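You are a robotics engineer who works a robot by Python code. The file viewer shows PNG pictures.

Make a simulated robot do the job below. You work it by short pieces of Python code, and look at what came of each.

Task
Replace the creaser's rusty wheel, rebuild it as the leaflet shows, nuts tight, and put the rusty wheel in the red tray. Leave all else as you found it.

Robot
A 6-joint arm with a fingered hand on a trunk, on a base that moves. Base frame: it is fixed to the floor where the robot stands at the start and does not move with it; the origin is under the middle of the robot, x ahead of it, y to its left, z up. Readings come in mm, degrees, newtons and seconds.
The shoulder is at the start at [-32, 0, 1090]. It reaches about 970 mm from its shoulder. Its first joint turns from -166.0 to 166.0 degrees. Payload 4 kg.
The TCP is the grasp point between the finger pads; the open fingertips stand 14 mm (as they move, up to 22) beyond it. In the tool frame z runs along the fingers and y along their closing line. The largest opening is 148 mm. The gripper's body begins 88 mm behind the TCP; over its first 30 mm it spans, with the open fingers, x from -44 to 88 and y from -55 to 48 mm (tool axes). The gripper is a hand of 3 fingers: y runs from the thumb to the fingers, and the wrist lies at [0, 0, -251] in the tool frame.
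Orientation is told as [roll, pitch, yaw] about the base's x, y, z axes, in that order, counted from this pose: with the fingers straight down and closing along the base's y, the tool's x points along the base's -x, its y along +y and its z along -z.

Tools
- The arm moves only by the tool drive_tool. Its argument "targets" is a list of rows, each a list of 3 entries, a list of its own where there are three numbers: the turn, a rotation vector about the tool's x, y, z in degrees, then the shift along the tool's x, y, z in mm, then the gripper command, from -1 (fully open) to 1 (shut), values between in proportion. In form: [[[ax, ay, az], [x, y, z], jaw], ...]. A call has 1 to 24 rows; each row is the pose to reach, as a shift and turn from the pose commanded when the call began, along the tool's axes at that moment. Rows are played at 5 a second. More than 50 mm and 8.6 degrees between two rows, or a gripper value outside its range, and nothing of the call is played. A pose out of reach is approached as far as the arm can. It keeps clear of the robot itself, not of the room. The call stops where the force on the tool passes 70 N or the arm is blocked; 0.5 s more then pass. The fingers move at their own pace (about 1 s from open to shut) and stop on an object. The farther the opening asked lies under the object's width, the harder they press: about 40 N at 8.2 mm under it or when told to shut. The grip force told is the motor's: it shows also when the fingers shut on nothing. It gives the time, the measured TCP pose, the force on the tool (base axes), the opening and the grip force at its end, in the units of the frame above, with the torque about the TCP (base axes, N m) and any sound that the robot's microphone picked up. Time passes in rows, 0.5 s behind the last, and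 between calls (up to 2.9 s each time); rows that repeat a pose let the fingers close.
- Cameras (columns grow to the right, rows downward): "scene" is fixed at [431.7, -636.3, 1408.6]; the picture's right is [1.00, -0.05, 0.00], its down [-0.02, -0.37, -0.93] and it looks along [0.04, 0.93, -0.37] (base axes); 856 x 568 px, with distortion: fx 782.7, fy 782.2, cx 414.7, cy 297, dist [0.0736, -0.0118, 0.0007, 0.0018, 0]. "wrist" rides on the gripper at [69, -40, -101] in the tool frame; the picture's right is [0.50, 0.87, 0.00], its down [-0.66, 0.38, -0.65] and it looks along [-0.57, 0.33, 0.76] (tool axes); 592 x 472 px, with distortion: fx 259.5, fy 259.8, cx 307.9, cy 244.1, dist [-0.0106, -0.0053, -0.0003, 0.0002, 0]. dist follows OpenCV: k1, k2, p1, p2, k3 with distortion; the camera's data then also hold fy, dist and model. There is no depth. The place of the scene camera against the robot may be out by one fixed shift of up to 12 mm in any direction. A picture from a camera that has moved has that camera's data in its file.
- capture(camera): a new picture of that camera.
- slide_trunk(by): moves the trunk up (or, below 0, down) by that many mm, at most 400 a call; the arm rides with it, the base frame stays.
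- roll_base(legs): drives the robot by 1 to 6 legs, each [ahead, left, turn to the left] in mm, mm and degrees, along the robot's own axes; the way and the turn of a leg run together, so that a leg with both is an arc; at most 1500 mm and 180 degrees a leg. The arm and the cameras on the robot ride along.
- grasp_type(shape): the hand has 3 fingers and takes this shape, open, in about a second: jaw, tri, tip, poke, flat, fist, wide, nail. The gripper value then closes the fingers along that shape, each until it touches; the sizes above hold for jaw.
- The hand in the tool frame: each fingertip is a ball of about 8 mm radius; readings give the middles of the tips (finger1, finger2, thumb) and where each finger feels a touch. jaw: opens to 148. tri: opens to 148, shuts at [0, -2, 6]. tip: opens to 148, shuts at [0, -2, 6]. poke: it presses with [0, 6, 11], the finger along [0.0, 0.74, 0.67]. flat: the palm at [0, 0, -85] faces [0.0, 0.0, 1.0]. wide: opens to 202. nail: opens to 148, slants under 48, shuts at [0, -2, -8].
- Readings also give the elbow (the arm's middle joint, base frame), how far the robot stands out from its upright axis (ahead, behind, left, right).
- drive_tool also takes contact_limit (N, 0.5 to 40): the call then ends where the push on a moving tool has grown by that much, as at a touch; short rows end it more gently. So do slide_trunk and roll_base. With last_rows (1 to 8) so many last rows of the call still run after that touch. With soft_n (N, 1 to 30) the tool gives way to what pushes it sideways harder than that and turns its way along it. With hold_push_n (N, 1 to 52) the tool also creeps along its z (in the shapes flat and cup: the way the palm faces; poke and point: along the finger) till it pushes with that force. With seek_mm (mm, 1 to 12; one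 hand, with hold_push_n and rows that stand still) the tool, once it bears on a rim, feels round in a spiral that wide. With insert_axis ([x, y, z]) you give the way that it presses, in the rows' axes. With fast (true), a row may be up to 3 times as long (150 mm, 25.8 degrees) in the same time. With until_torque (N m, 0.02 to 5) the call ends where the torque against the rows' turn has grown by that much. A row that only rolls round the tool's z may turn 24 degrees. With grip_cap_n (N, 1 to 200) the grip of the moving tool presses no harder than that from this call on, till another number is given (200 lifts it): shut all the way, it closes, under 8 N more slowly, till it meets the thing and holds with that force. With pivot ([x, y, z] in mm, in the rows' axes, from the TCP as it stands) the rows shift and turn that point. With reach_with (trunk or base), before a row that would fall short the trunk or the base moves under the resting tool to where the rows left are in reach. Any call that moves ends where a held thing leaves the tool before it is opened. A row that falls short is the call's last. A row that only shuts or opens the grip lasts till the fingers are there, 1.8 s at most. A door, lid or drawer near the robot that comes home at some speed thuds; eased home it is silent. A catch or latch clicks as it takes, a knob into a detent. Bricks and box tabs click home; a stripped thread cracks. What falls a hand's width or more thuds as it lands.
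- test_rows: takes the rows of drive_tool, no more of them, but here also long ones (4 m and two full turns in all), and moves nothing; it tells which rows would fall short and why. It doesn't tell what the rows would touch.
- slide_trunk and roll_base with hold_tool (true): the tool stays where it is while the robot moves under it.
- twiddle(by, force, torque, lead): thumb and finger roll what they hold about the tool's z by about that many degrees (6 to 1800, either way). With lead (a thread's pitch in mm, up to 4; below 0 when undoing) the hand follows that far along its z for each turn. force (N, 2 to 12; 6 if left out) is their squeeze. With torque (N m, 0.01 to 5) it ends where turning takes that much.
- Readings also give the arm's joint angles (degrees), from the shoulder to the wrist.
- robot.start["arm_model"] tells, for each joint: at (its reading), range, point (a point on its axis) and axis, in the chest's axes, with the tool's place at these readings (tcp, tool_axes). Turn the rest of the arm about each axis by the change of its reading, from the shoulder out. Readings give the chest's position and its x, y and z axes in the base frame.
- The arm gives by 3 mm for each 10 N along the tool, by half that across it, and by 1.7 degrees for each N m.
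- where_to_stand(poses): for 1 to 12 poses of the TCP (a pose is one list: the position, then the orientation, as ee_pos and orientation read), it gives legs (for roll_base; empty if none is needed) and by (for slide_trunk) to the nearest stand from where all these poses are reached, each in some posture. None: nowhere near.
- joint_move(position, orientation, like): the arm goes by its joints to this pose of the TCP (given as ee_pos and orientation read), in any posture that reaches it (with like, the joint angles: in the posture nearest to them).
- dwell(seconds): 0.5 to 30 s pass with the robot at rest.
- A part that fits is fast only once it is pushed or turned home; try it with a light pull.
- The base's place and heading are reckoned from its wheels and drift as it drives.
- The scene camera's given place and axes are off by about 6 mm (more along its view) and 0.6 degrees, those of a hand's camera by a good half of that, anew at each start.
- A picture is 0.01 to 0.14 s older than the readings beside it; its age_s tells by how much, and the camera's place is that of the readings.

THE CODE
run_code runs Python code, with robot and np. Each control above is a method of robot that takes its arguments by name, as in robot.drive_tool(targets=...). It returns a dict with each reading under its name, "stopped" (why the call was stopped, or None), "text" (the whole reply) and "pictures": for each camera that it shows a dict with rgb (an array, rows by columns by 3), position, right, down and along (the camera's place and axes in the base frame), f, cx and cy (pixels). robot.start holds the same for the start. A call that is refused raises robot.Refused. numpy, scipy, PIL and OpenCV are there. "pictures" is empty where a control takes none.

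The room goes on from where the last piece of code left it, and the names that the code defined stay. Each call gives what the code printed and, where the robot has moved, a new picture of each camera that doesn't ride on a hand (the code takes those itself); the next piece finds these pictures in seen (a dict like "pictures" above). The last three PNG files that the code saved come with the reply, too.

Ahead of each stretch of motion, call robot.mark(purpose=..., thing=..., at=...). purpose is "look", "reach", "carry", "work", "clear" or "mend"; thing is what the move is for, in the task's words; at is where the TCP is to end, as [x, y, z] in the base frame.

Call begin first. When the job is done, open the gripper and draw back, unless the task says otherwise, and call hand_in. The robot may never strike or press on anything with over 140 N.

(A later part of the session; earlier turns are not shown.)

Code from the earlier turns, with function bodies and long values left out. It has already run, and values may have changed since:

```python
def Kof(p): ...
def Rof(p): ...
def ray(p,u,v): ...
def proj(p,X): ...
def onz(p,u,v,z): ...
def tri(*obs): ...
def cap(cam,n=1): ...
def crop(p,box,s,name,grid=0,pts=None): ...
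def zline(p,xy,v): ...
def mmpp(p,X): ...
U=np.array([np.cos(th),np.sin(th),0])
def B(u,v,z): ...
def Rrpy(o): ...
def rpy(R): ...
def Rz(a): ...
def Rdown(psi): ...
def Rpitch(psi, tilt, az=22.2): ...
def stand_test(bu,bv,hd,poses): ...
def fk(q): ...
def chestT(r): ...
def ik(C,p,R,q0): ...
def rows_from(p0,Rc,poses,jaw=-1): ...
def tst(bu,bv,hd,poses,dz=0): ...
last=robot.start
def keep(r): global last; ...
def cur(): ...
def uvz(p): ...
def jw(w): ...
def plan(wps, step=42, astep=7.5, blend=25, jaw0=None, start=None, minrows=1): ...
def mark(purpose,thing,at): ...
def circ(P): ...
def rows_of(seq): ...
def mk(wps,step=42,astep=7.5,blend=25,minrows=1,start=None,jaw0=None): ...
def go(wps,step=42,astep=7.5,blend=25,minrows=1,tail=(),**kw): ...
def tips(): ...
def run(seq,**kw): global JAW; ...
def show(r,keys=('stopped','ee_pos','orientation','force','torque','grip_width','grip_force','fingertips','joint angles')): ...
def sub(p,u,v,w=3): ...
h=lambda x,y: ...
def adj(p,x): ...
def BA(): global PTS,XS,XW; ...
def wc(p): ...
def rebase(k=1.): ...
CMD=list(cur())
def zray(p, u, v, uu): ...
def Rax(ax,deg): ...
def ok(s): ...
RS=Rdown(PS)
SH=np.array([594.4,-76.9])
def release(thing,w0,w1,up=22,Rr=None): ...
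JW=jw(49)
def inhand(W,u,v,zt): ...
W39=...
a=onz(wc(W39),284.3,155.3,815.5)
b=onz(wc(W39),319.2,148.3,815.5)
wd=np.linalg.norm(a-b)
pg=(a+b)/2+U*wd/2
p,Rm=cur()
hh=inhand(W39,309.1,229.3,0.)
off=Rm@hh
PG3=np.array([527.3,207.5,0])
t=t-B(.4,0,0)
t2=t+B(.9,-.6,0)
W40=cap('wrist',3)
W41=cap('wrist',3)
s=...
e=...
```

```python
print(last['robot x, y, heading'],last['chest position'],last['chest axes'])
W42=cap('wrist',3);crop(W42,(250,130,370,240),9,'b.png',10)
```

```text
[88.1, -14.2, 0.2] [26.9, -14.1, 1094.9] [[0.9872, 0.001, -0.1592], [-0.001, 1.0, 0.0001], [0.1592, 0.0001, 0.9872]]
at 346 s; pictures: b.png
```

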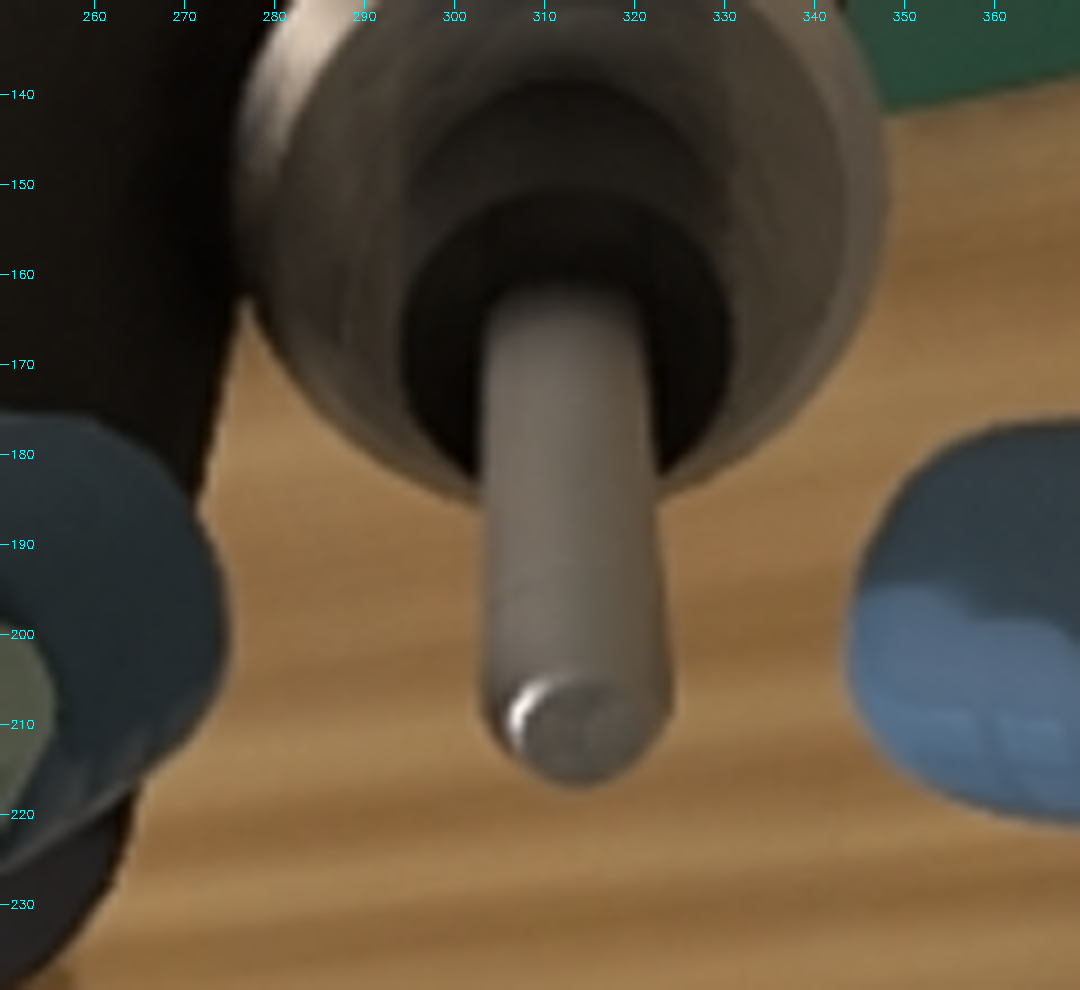

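```python
def descend_on(xy,zs,Rr,j,step=8,gain=.6,lim=3,first=None):
    # go down through the heights zs, trimming the command by the measured error at each
    xy=np.array(xy,float)
    for i,z in enumerate(zs):
        e=uvz(cur()[0])[:2]-xy;c=uvz(CMD[0])[:2]
        g=gain if (i or first is None) else first
        n=c-g*e*(np.abs(e)>.5)
        z0=CMD[0][2]
        r=go([(B(*n,z0-(z0-z)*.45),Rr,j),(B(*n,z),Rr,j)],step=step,contact_limit=lim)
        if r['stopped']: return r
    return r
descend_on((593.8,-77),[1078],RS,jw(38),first=.5)
e=uvz(cur()[0])[:2]-[593.8,-77];print(e)
if np.abs(e).max()<2.5:
    r=descend_on((593.8,-77),[1028.5],RS,jw(38),first=.4);tips()
    if not r['stopped']:
        c=CMD[0].copy();run([(c,RS,1),(c,RS,1)],grip_cap_n=12);tips()
    W42=cap('wrist',3);crop(W42,(100,80,520,360),3,'b.png',20)
```

```text
ee_pos: [579.1, 153.5, 1076.1] | orientation: [-0.1, 0.2, -19.5] | force: [0.4, 0.6, -0.7] | torque: [-0.02, 0.02, 0.02] | grip_width: 36.9 | grip_force: 0.0 | fingertips: [[23.9, 12.7, 5.9], [-24.0, 13.4, 5.9], [0.3, -28.3, 6.3]] | joint angles: [-19.4, 19.3, 0.0, 80.8, -3.2, 71.3, -50.3]
   uvz [ 594.2  -76.7 1076.1] meas-cmd [ 0.4 -1.8 -1.9] [-0.   0.2 -0.2] F uvz [ 0.6  0.4 -0.7]
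[0.4 0.3]
ee_pos: [578.8, 154.3, 1026.6] | orientation: [-0.1, 0.2, -19.5] | force: [0.9, -1.3, 1.3] | torque: [-0.01, -0.02, 0.02] | grip_width: 36.9 | grip_force: 0.1 | fingertips: [[23.9, 12.7, 5.9], [-24.0, 13.4, 5.9], [0.3, -28.3, 6.3]] | joint angles: [-19.1, 21.6, 0.0, 85.7, -3.3, 64.2, -50.2]
   uvz [ 594.2  -75.8 1026.6] meas-cmd [ 0.4 -1.  -1.9] [-0.   0.2 -0.2] F uvz [ 0.3 -1.5  1.3]
   tips centre uvz [ 593.9  -76.5 1020.6] r 27.6 z [1020.8 1020.6 1020.4]
ee_pos: [578.7, 153.9, 1026.7] | orientation: [-0.1, 0.2, -19.5] | force: [-0.6, -1.1, 0.6] | torque: [-0.03, -0.01, -0.03] | grip_width: 19.2 | grip_force: 8.2 | fingertips: [[14.4, 8.0, 6.4], [-15.8, 8.8, 5.9], [0.0, -17.8, 6.2]] | joint angles: [-19.1, 21.5, 0.0, 85.8, -3.3, 64.2, -50.2]
   > mean force: [-0.27, -0.71, 0.0]
   > touch: [[8.5, 6.1, 5.8], [-11.4, 8.2, 7.2], [-1.0, -12.3, 6.6]]
   uvz [ 594.   -76.2 1026.7] meas-cmd [ 0.2 -1.3 -1.8] [-0.   0.2 -0.2] F uvz [-1.  -0.8  0.6]
   tips centre uvz [ 594.4  -77.  1020.5] r 17.5 z [1020.3 1020.7 1020.5]
at 351 s; pictures: scene, b.png
```

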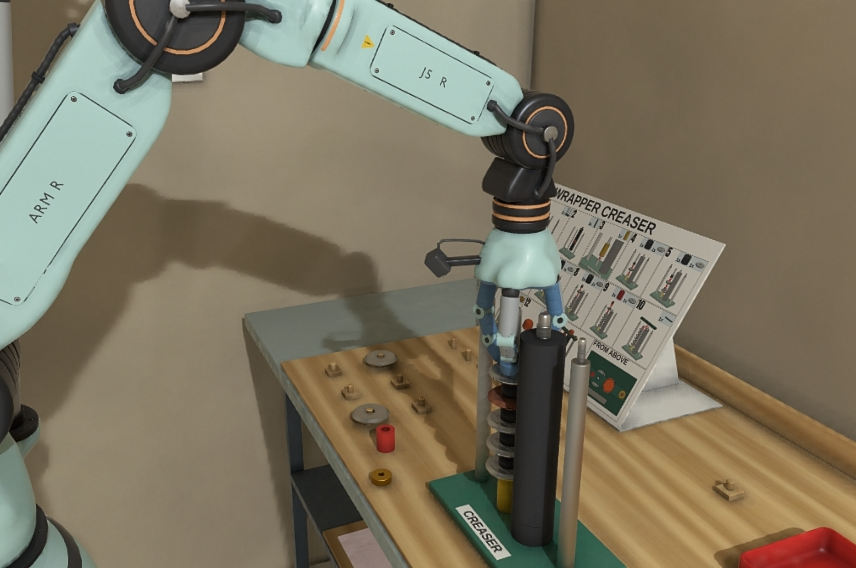

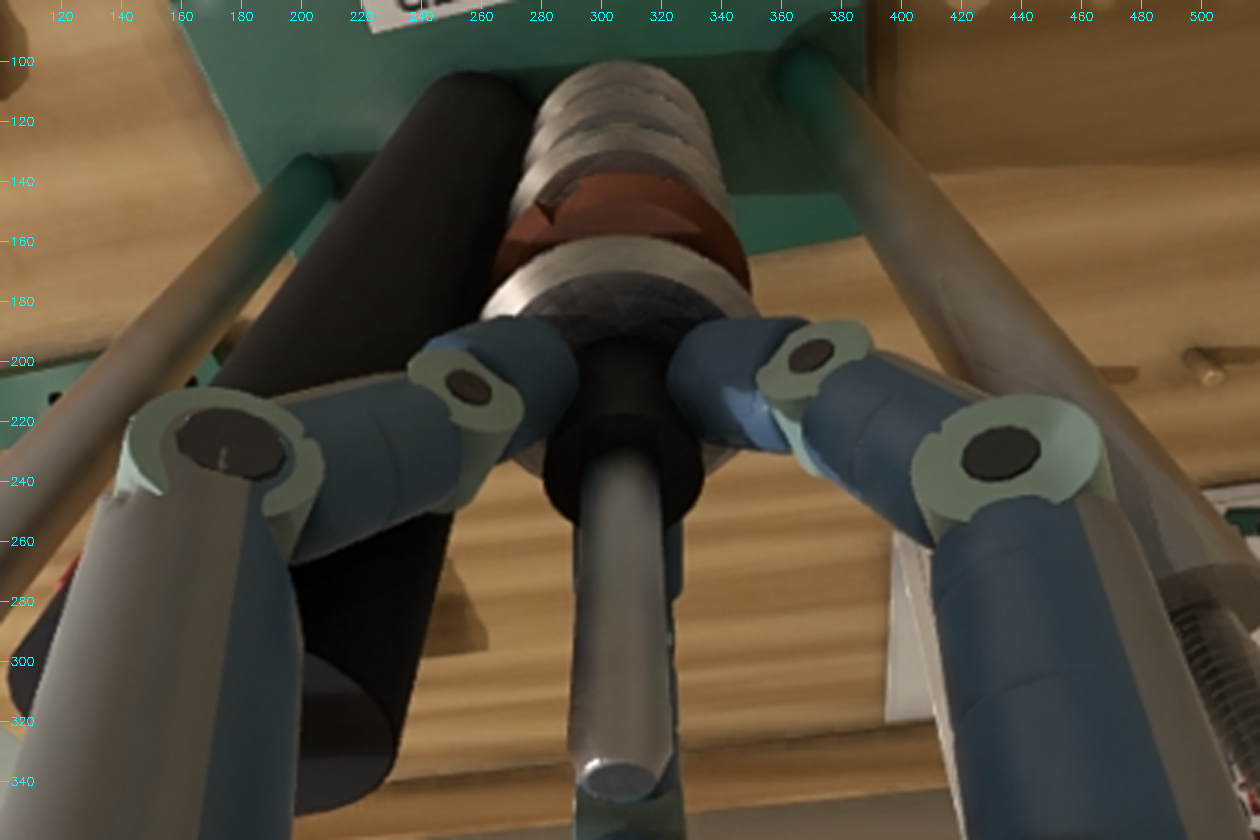

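```python
BK1=dict(pose=cur(),W=W42)
CMD[0]=CMD[0]+B(0,-1.0,0)+[0,0,-1]
BK1P=np.array([592.,125.])
mark('carry','upper black spacer of the creaser',B(*BK1P,828))
s=mk([(B(594.2,-76.7,1108),RS,1)],step=12)[:-1]
s+=mk([(B(594.4,-76.5,1150),RS,1),(B(590,110,1135),RS,1),(B(*BK1P,1030),RS,1),(B(*BK1P,842),RS,1)],step=42,blend=40,start=s[-1][:2],jaw0=1)
print(len(s))
if ok(s):
    run(s);tips()
    W43=cap('wrist',3);crop(W43,(0,0,592,472),2,'a.png',50)
    go([(B(*BK1P,820),RS,1)],step=4.5,contact_limit=2.5);tips()
```

```text
23
ee_pos: [500.6, 340.0, 842.1] | orientation: [-0.1, 0.2, -19.5] | force: [-0.8, 0.4, 0.3] | torque: [-0.02, 0.03, 0.03] | grip_width: 18.5 | grip_force: 8.3 | fingertips: [[14.4, 8.0, 6.4], [-17.0, 8.8, 5.8], [0.0, -17.8, 6.2]] | joint angles: [-38.9, 40.3, 0.0, 88.6, -8.2, 44.4, -26.0]
   > touch: [[9.3, 5.5, 6.0], [-11.7, 6.4, 5.1], [-0.9, -12.3, 5.7]]
   uvz [592.  125.6 842.1] meas-cmd [-0.   0.6  0.1] [-0.   0.2 -0.2] F uvz [-0.6  0.7  0.3]
   tips centre uvz [593.  124.6 836. ] r 17.8 z [835.7 836.2 835.9]
ee_pos: [500.8, 341.5, 827.8] | orientation: [-0.1, 0.2, -19.5] | force: [0.4, -0.3, 0.8] | torque: [-0.03, 0.01, 0.0] | grip_width: 18.7 | grip_force: 9.5 | fingertips: [[14.4, 8.0, 6.4], [-17.0, 8.8, 5.8], [0.0, -17.8, 6.2]] | joint angles: [-38.8, 41.8, 0.0, 88.6, -8.4, 42.8, -25.8]
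   > touch: [[8.6, 6.1, 6.7], [-12.5, 6.9, 6.1], [-0.7, -13.1, 5.3]]
   > stopped in row 6: the force on the tool changed by as much as was asked; the commanded pose now lies on the row's line, as far along as the tool got
   uvz [592.7 127.  827.8] meas-cmd [0.7 2.  0. ] [-0.   0.2 -0.2] F uvz [ 0.3 -0.4  0.8]
   tips centre uvz [593.8 125.9 821.7] r 17.8 z [821.4 821.9 821.6]
at 358 s; pictures: scene, a.png
```

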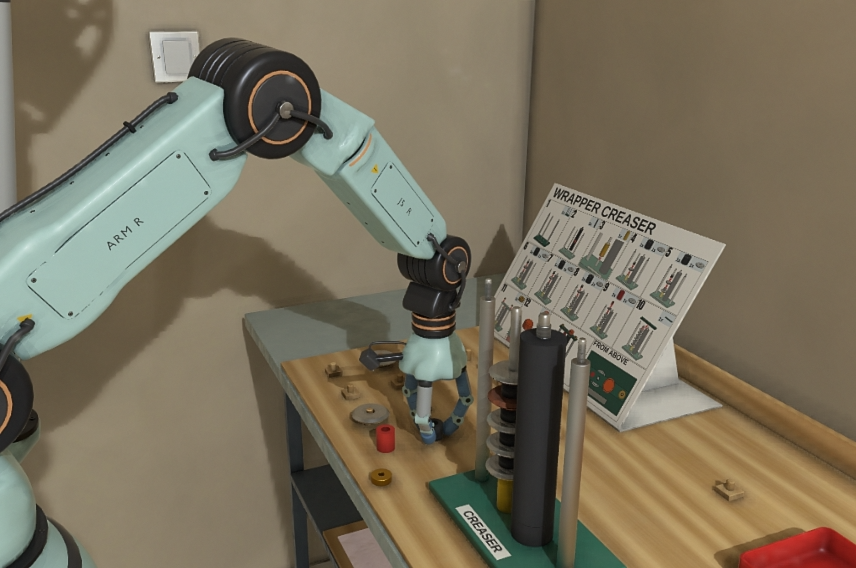

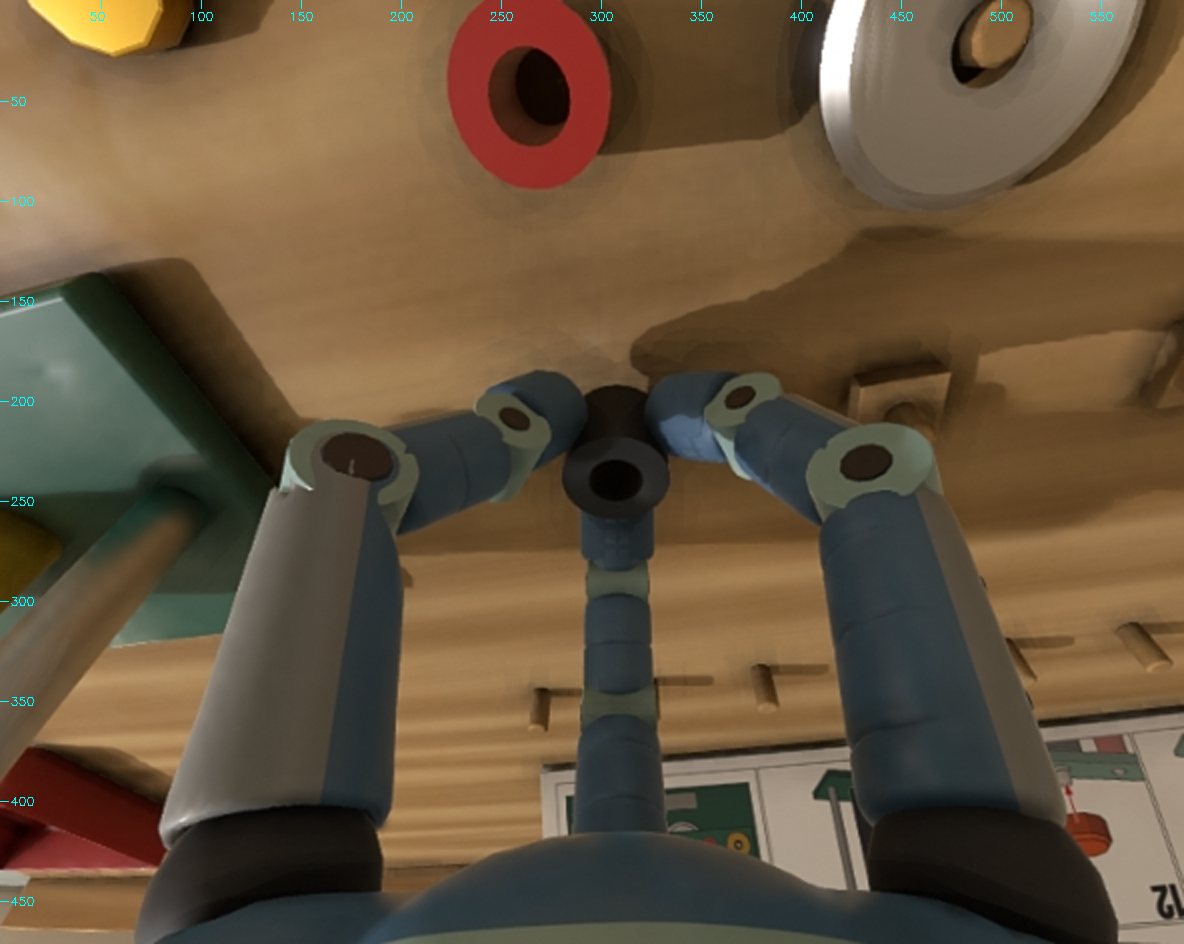

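```python
BK1_REST=dict(pose=cur(),cmd=CMD[0].copy())
release('upper black spacer of the creaser',27,40,28)
W44=cap('wrist',3);crop(W44,(230,130,390,270),8,'a.png',10)
mark('reach','second wheel of the creaser',B(*SH,1008))
s=mk([(B(592,123,1130),RS,jw(58)),(B(593,20,1165),RS,jw(66)),(B(593.3,-77,1150),RS,jw(66)),(B(593.3,-77,1108),RS,jw(66))],step=40,blend=40)
if ok(s):
    run(s)
    descend_on((593.3,-77.2),[1088],RS,jw(66),first=.45)
    e=uvz(cur()[0])[:2]-[593.3,-77.2];print(e)
    if np.abs(e).max()<2:
        r=descend_on((593.3,-77.2),[1022],RS,jw(66),first=.4);tips()
        W45=cap('wrist',3);crop(W45,(60,80,560,440),2,'b.png',20)
        S9=cap('scene',3);crop(S9,(450,250,630,430),6,'c.png',10)
```

```text
ee_pos: [501.2, 338.9, 857.0] | orientation: [-0.1, 0.2, -19.5] | force: [0.0, -1.2, -0.1] | torque: [-0.01, -0.04, -0.03] | grip_width: 37.7 | grip_force: 0.0 | fingertips: [[25.0, 13.9, 6.1], [-24.5, 14.1, 6.6], [0.0, -27.6, 6.1]] | joint angles: [-39.0, 38.9, 0.0, 88.7, -8.0, 45.6, -26.1]
   uvz [592.1 124.4 857. ] meas-cmd [ 0.1 -0.6  1.2] [-0.   0.2 -0.2] F uvz [-0.5 -1.1 -0.1]
ee_pos: [578.4, 153.4, 1107.8] | orientation: [-0.1, 0.2, -19.5] | force: [-0.1, 0.0, 0.3] | torque: [0.02, 0.0, -0.04] | grip_width: 65.8 | grip_force: 0.1 | fingertips: [[35.7, 20.1, 6.4], [-35.5, 20.1, 6.8], [-0.2, -40.5, 6.4]] | joint angles: [-19.5, 18.4, 0.0, 77.2, -3.1, 75.9, -50.4]
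   uvz [ 593.5  -76.5 1107.8] meas-cmd [ 0.2  0.5 -0.2] [-0.   0.2 -0.2] F uvz [-0.1  0.   0.3]
ee_pos: [577.7, 152.4, 1086.5] | orientation: [-0.1, 0.2, -19.5] | force: [-0.2, -0.1, 0.2] | torque: [-0.02, -0.01, -0.01] | grip_width: 65.8 | grip_force: 0.0 | fingertips: [[35.7, 20.1, 6.4], [-35.5, 20.1, 6.8], [-0.2, -40.5, 6.4]] | joint angles: [-19.3, 18.9, 0.0, 79.8, -3.2, 72.8, -50.5]
   uvz [ 592.5  -77.2 1086.5] meas-cmd [-0.8  0.1 -1.5] [-0.   0.2 -0.2] F uvz [-0.2 -0.   0.2]
[-0.8  0. ]
ee_pos: [580.6, 153.9, 1021.0] | orientation: [-0.1, 0.2, -19.5] | force: [1.0, 0.9, -0.1] | torque: [-0.01, -0.04, 0.03] | grip_width: 65.8 | grip_force: 0.0 | fingertips: [[35.7, 20.1, 6.4], [-35.5, 20.1, 6.8], [-0.2, -40.5, 6.4]] | joint angles: [-18.9, 22.1, 0.0, 85.8, -3.3, 63.6, -50.3]
   uvz [ 595.7  -76.9 1021. ] meas-cmd [ 2.1  0.4 -1. ] [-0.   0.2 -0.2] F uvz [ 1.3  0.5 -0.1]
   tips centre uvz [ 595.8  -76.6 1014.5] r 40.8 z [1014.7 1014.  1014.7]
at 368 s; pictures: scene, a.png, b.png, c.png
```

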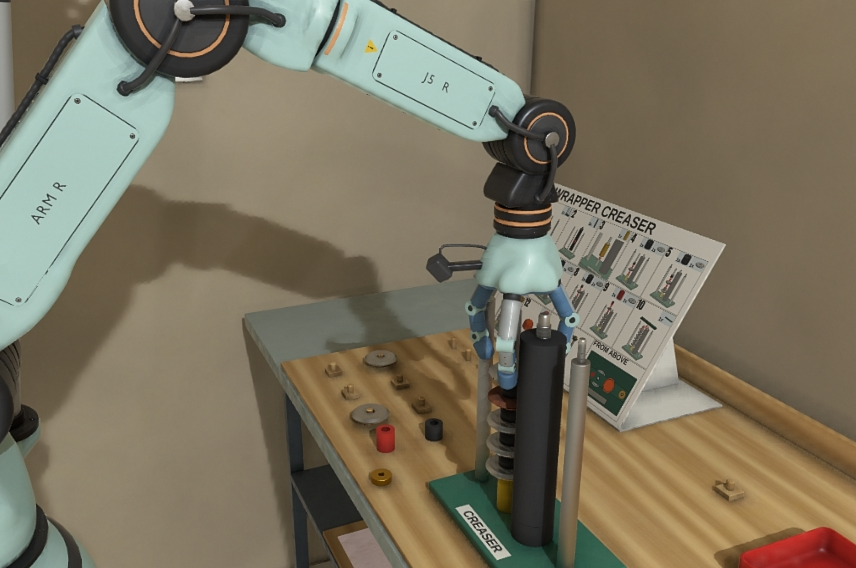

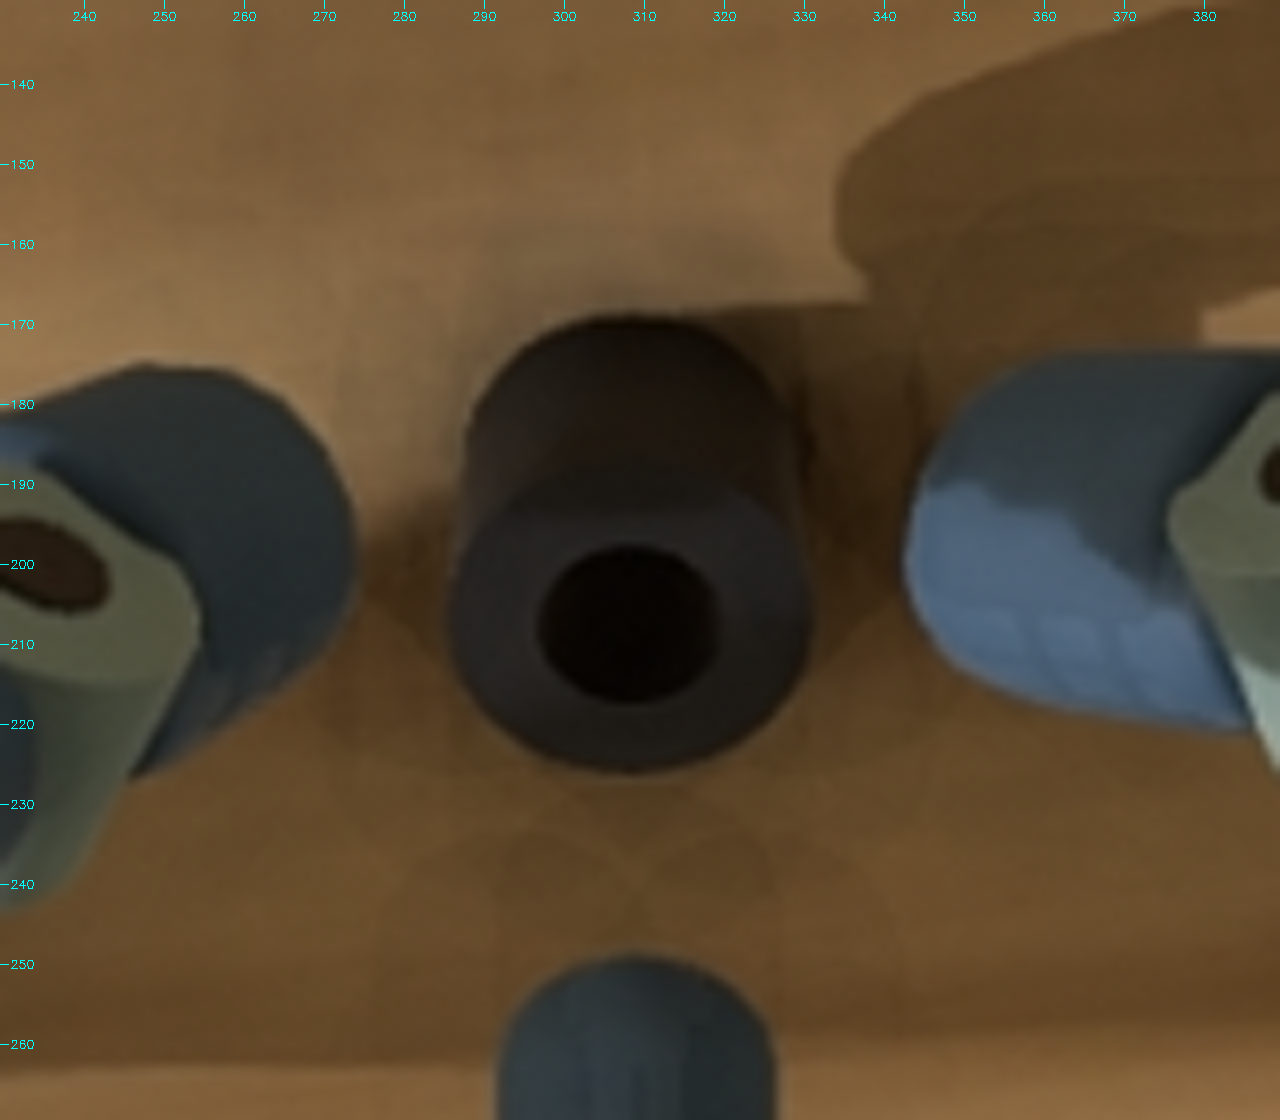

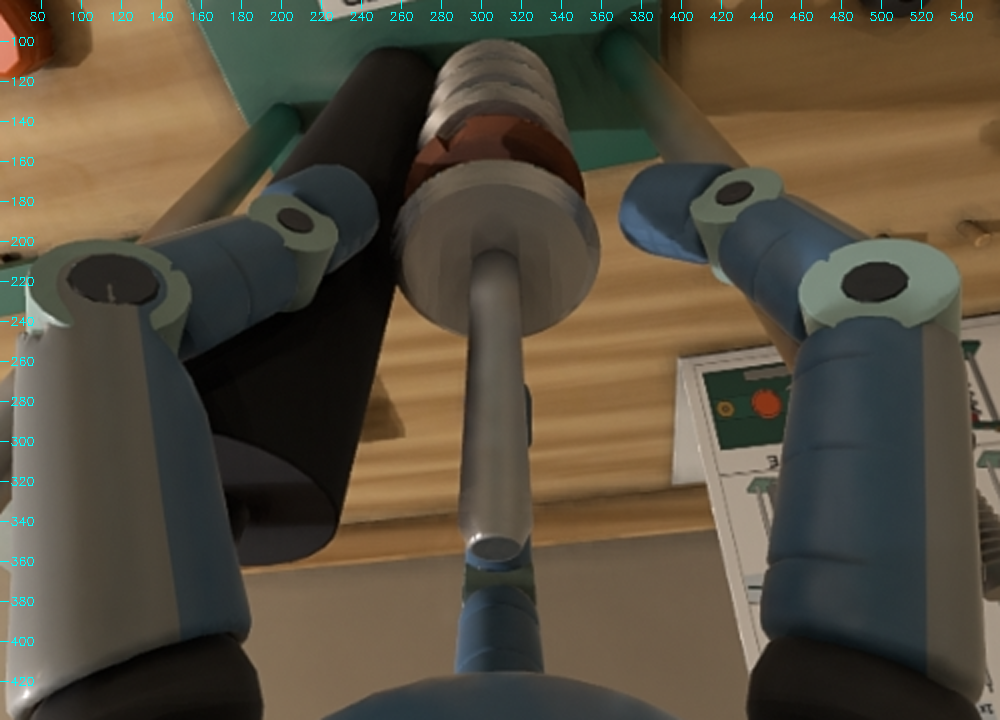

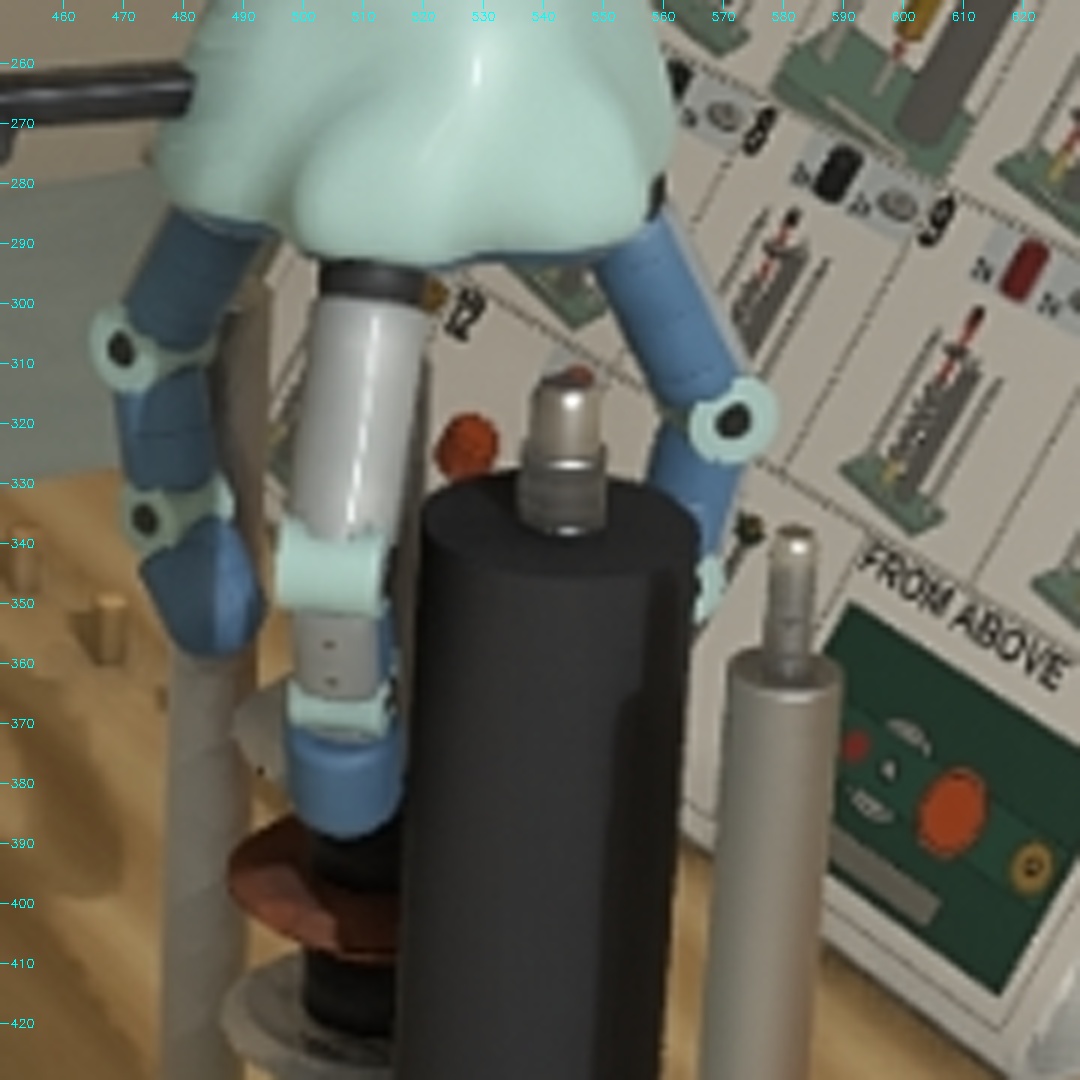

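```python
print('bk1 rest',uvz(onz(wc(W44),308,207.5,832.5)))
c=uvz(CMD[0])
r=go([(B(c[0]-.7,c[1]-.2,1008.9),RS,jw(64))],step=4,contact_limit=3);tips()
W46=cap('wrist',3);crop(W46,(200,130,420,330),6,'a.png',10)
S9=cap('scene',3);crop(S9,(450,250,630,430),6,'c.png',10)
```

```text
bk1 rest [593.4 125.9 832.5]
ee_pos: [578.0, 152.1, 1007.8] | orientation: [-0.1, 0.2, -19.5] | force: [-0.4, 1.7, 0.4] | torque: [0.03, -0.03, 0.01] | grip_width: 64.3 | grip_force: 0.1 | fingertips: [[35.7, 20.1, 6.4], [-35.5, 20.1, 6.8], [0.1, -39.6, 6.1]] | joint angles: [-18.9, 22.6, 0.0, 87.3, -3.4, 61.7, -50.2]
   uvz [ 592.6  -77.6 1007.8] meas-cmd [-0.3 -0.1 -1.1] [-0.   0.2 -0.2] F uvz [0.3 1.7 0.4]
   tips centre uvz [ 593.1  -76.8 1001.4] r 40.5 z [1001.5 1000.8 1001.8]
at 369 s; pictures: scene, a.png, c.png
```

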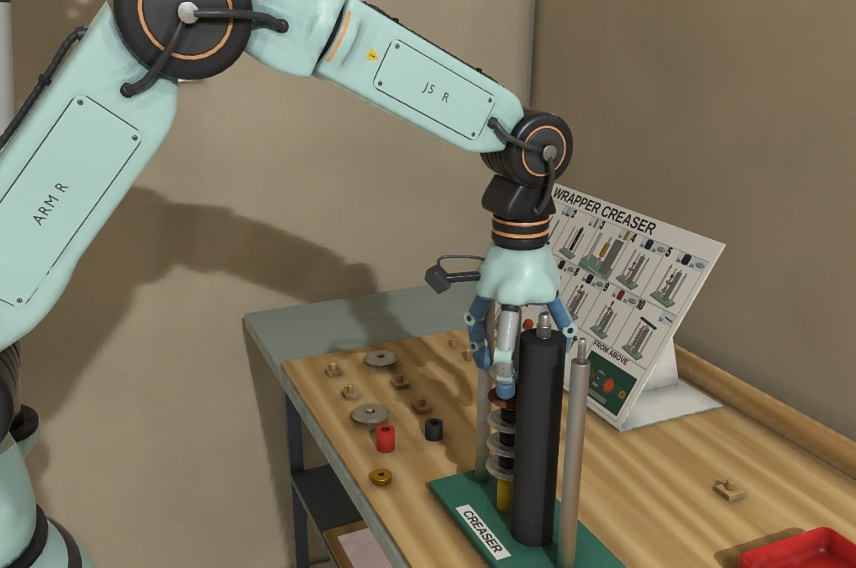

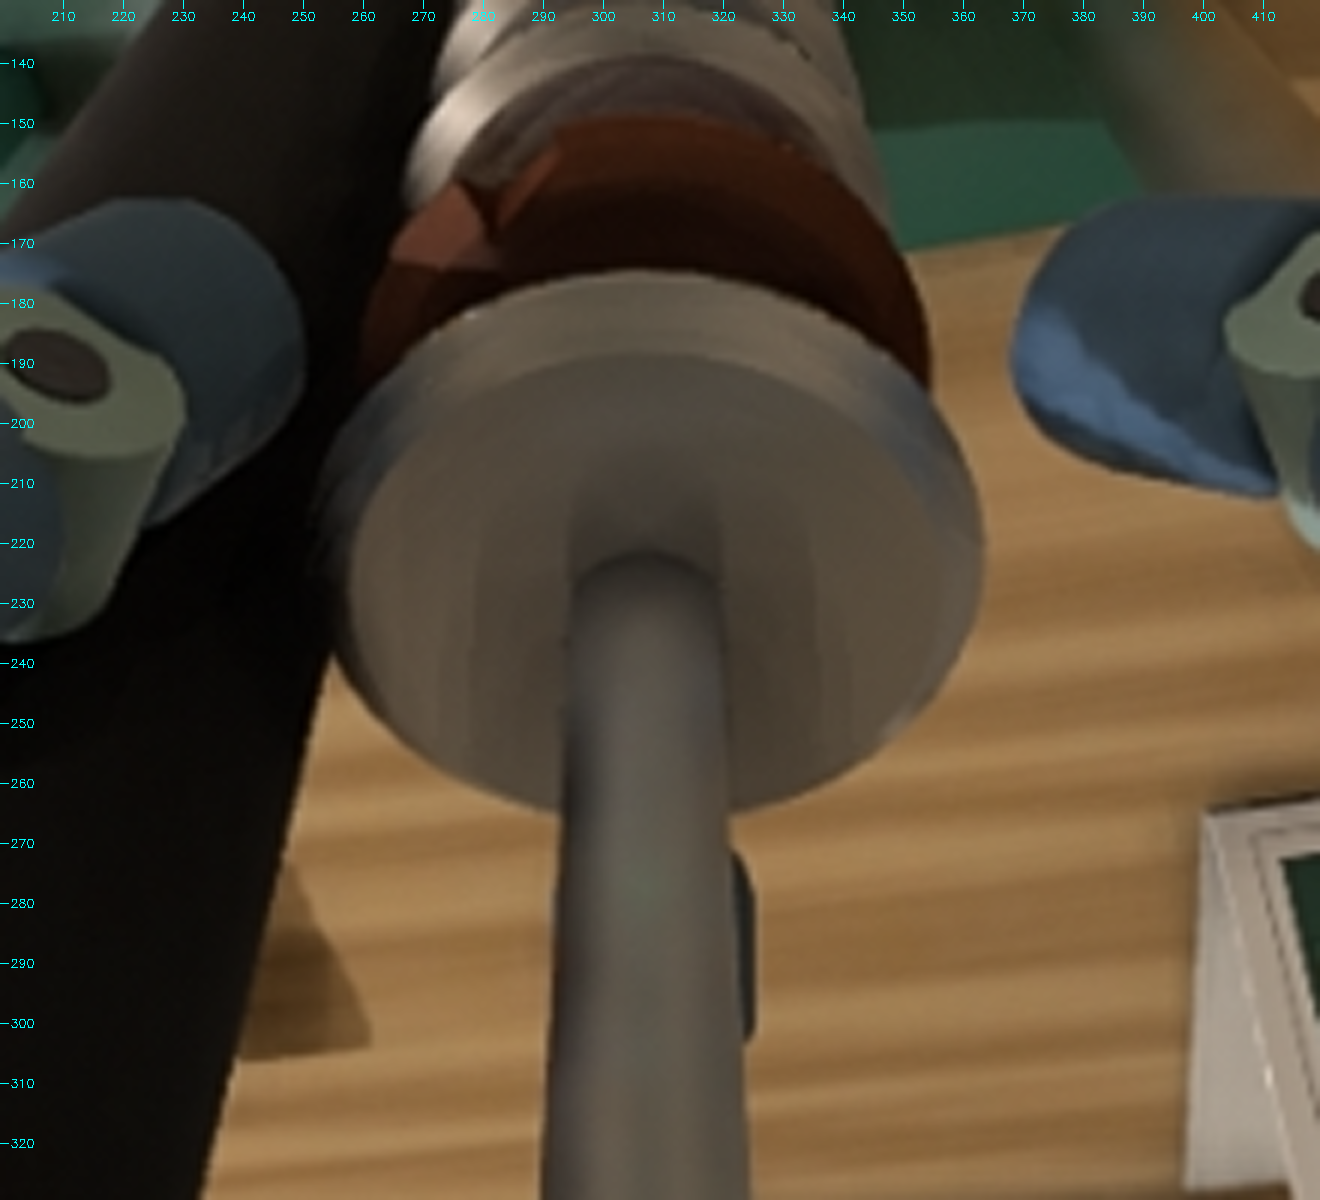

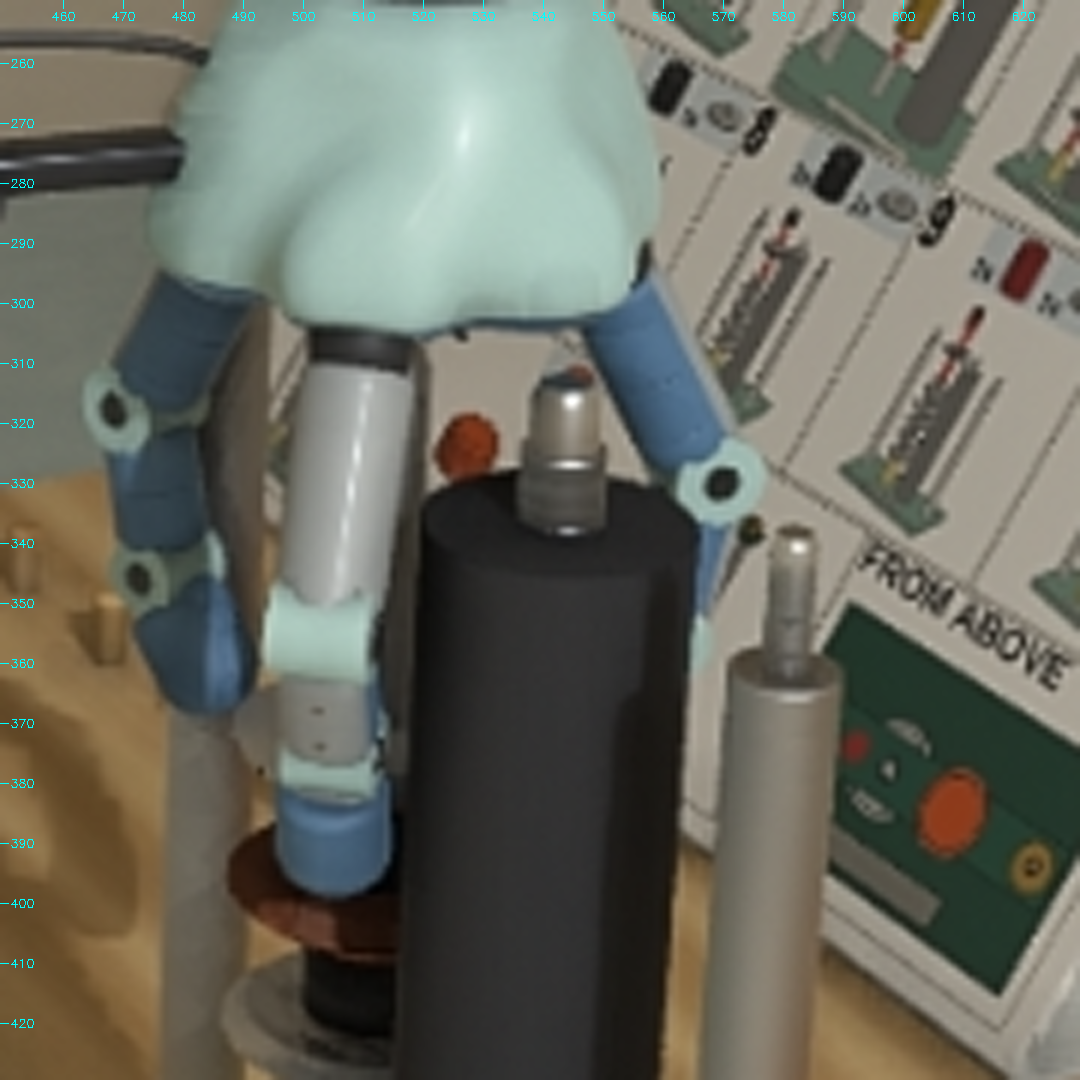

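```python
c=CMD[0]+B(0.8,0,0)
run([(c,RS,jw(58)),(c,RS,JW),(c,RS,JW),(c,RS,JW)],grip_cap_n=7);tips()
W47=cap('wrist',3);crop(W47,(200,130,420,330),6,'a.png',10)
crop(W43,(410,165,490,225),12,'b.png',10)
```

```text
ee_pos: [578.7, 153.9, 1008.2] | orientation: [-0.1, 0.2, -19.5] | force: [-0.2, 0.4, -0.2] | torque: [0.03, -0.01, -0.04] | grip_width: 52.4 | grip_force: 6.7 | fingertips: [[27.8, 15.4, 5.4], [-27.3, 15.3, 5.9], [0.0, -33.8, 4.6]] | joint angles: [-19.0, 22.7, 0.0, 87.2, -3.4, 61.6, -50.1]
   > mean force: [0.29, -0.15, 0.33]
   > touch: [[23.9, 12.3, 3.6], [-23.2, 13.8, 3.9], [0.0, -27.3, 3.8]]
   uvz [ 594.   -76.2 1008.2] meas-cmd [ 0.2  1.3 -0.7] [-0.   0.2 -0.2] F uvz [-0.   0.4 -0.2]
   tips centre uvz [ 592.7  -77.1 1002.9] r 32.3 z [1002.9 1002.2 1003.7]
at 371 s; pictures: scene, a.png, b.png
```

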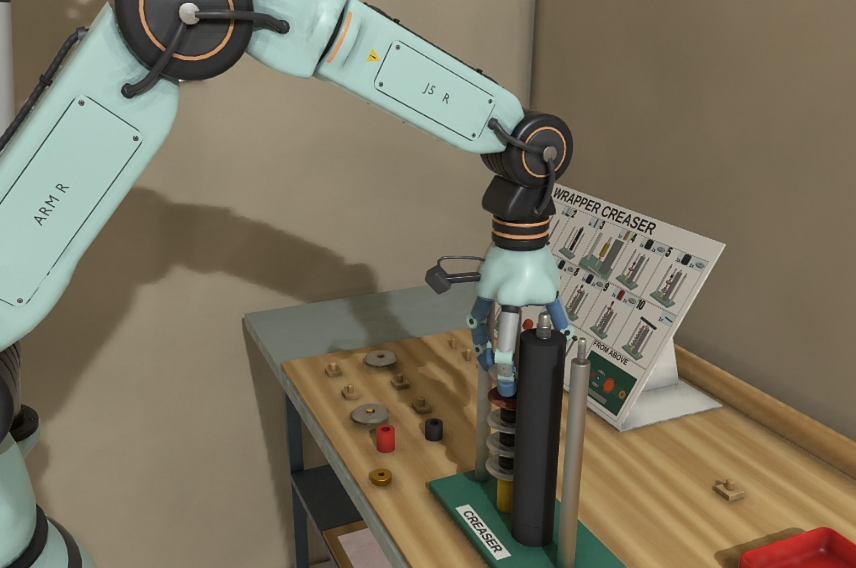

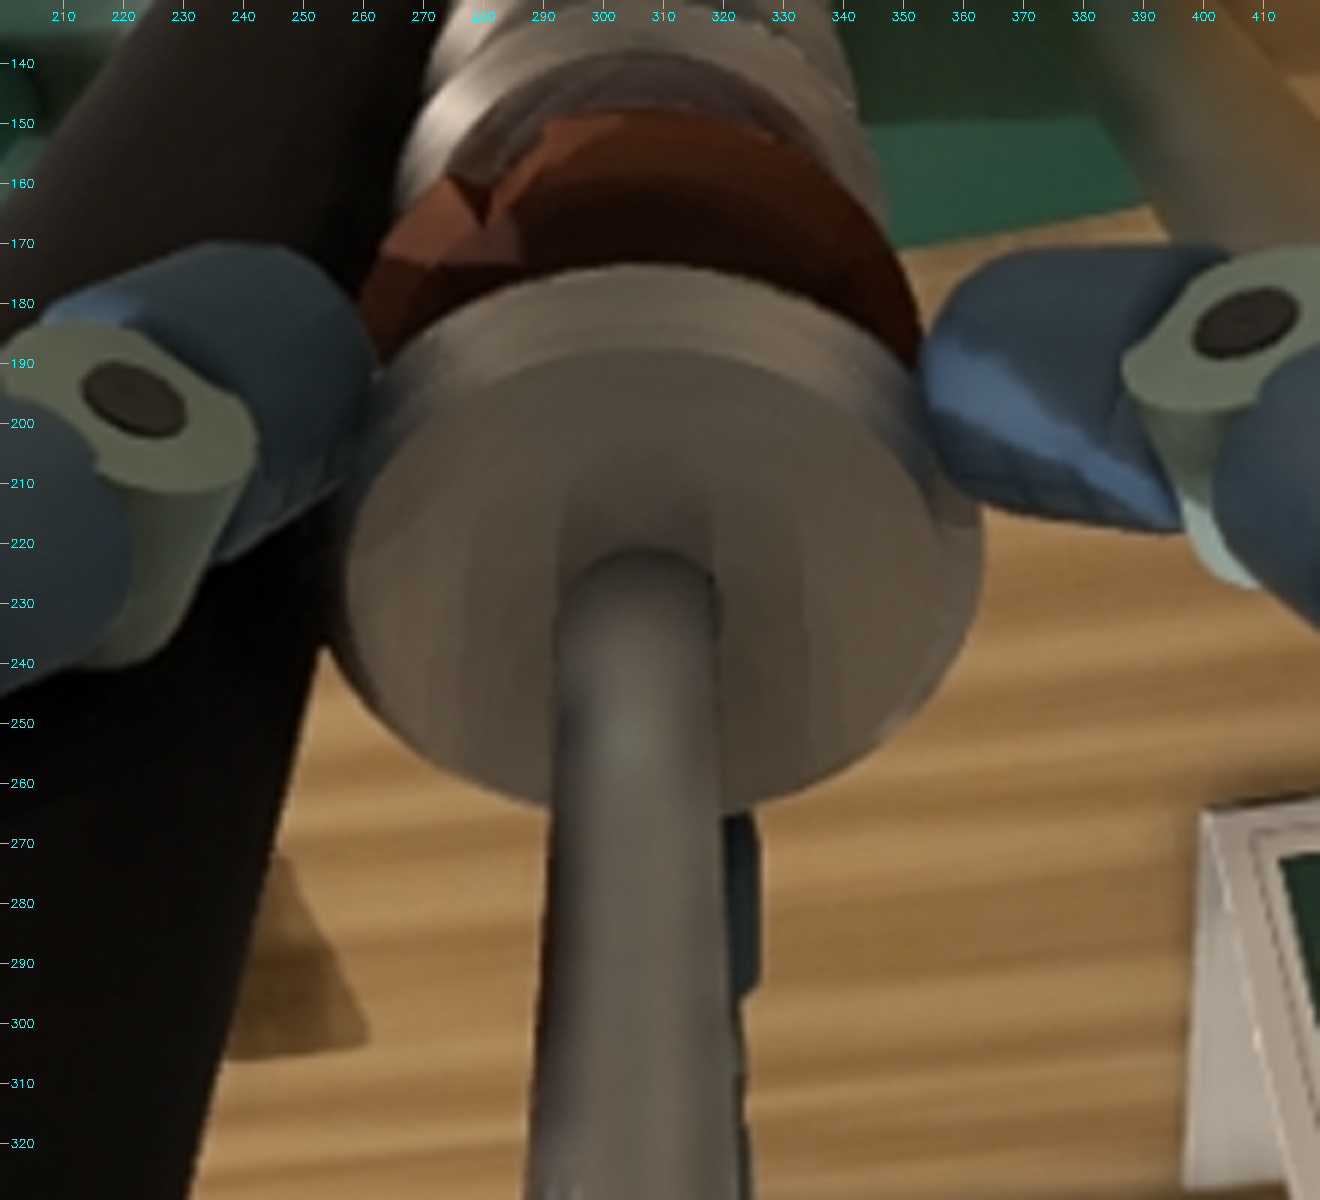

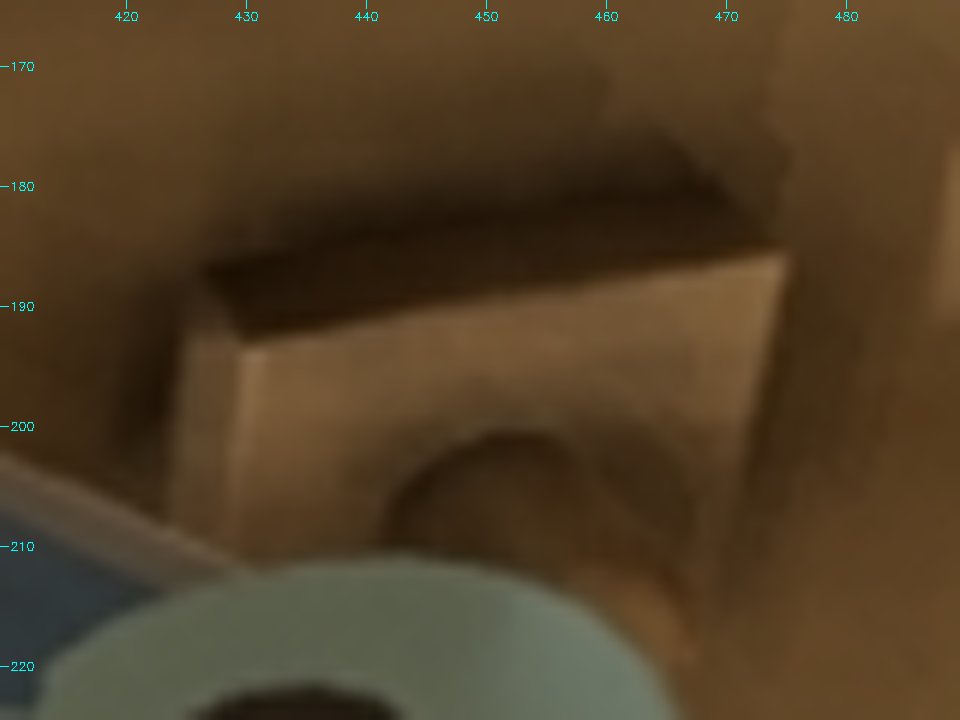

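```python
a=onz(wc(W43),429.7,193.5,816.3);b=onz(wc(W43),475.3,185.5,816.3);wd=np.linalg.norm(a-b);PG2=uvz((a+b)/2+U*11.7);print(uvz(a),uvz(b),wd,PG2)
mark('carry','second wheel of the creaser',B(PG2[0],PG2[1],826))
r=go([(B(594.2,-77.2,1102),RS,JW)],step=5.5,contact_limit=5);tips()
W48=cap('wrist',3);crop(W48,(200,130,420,330),6,'a.png',10)
if not r['stopped'] and r['grip_force']>3:
  s=mk([(B(594,-77,1140),RS,JW),(B(605,180,1135),RS,JW),(B(PG2[0]+1,PG2[1],1030),RS,JW),(B(PG2[0]+1,PG2[1],892),RS,JW)],step=36,blend=40)
  if ok(s):
    run(s);tips()
    W49=cap('wrist',4);crop(W49,(240,110,380,280),8,'b.png',10)
```

```text
[599.8 193.  816.3] [599.6 217.  816.3] 24.027319643526948 [611.4 205.  816.3]
ee_pos: [580.0, 153.6, 1100.2] | orientation: [0.0, 0.2, -19.5] | force: [0.2, 0.7, -2.3] | torque: [-0.02, -0.01, 0.0] | grip_width: 51.8 | grip_force: 7.3 | fingertips: [[27.7, 15.9, 5.8], [-27.3, 15.3, 5.9], [0.0, -33.3, 4.7]] | joint angles: [-19.4, 18.8, 0.0, 77.8, -3.1, 74.9, -50.5]
   > touch: [[23.3, 12.8, 3.8], [-23.3, 13.9, 4.7], [0.3, -28.2, 3.4]]
   uvz [ 595.   -76.9 1100.2] meas-cmd [ 0.8  0.3 -1.8] [ 0.1  0.2 -0.2] F uvz [ 0.4  0.6 -2.3]
   tips centre uvz [ 594.   -77.5 1094.7] r 32.2 z [1094.5 1094.2 1095.5]
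ee_pos: [489.5, 421.4, 890.4] | orientation: [-0.1, 0.2, -19.5] | force: [-0.5, -0.1, -1.5] | torque: [-0.04, -0.01, 0.0] | grip_width: 50.7 | grip_force: 7.7 | fingertips: [[28.1, 14.4, 6.6], [-27.9, 16.2, 5.0], [0.6, -33.1, 6.5]] | joint angles: [-46.0, 42.7, 0.0, 75.5, -7.9, 55.8, -20.3]
   > touch: [[22.9, 11.9, 3.8], [-24.0, 14.3, 3.2], [0.0, -28.1, 2.6]]
   uvz [612.4 205.2 890.4] meas-cmd [ 0.   0.2 -1.6] [-0.   0.2 -0.2] F uvz [-0.5  0.1 -1.5]
   tips centre uvz [612.2 204.3 884.4] r 32.3 z [883.9 885.3 884. ]
at 379 s; pictures: scene, a.png, b.png
```

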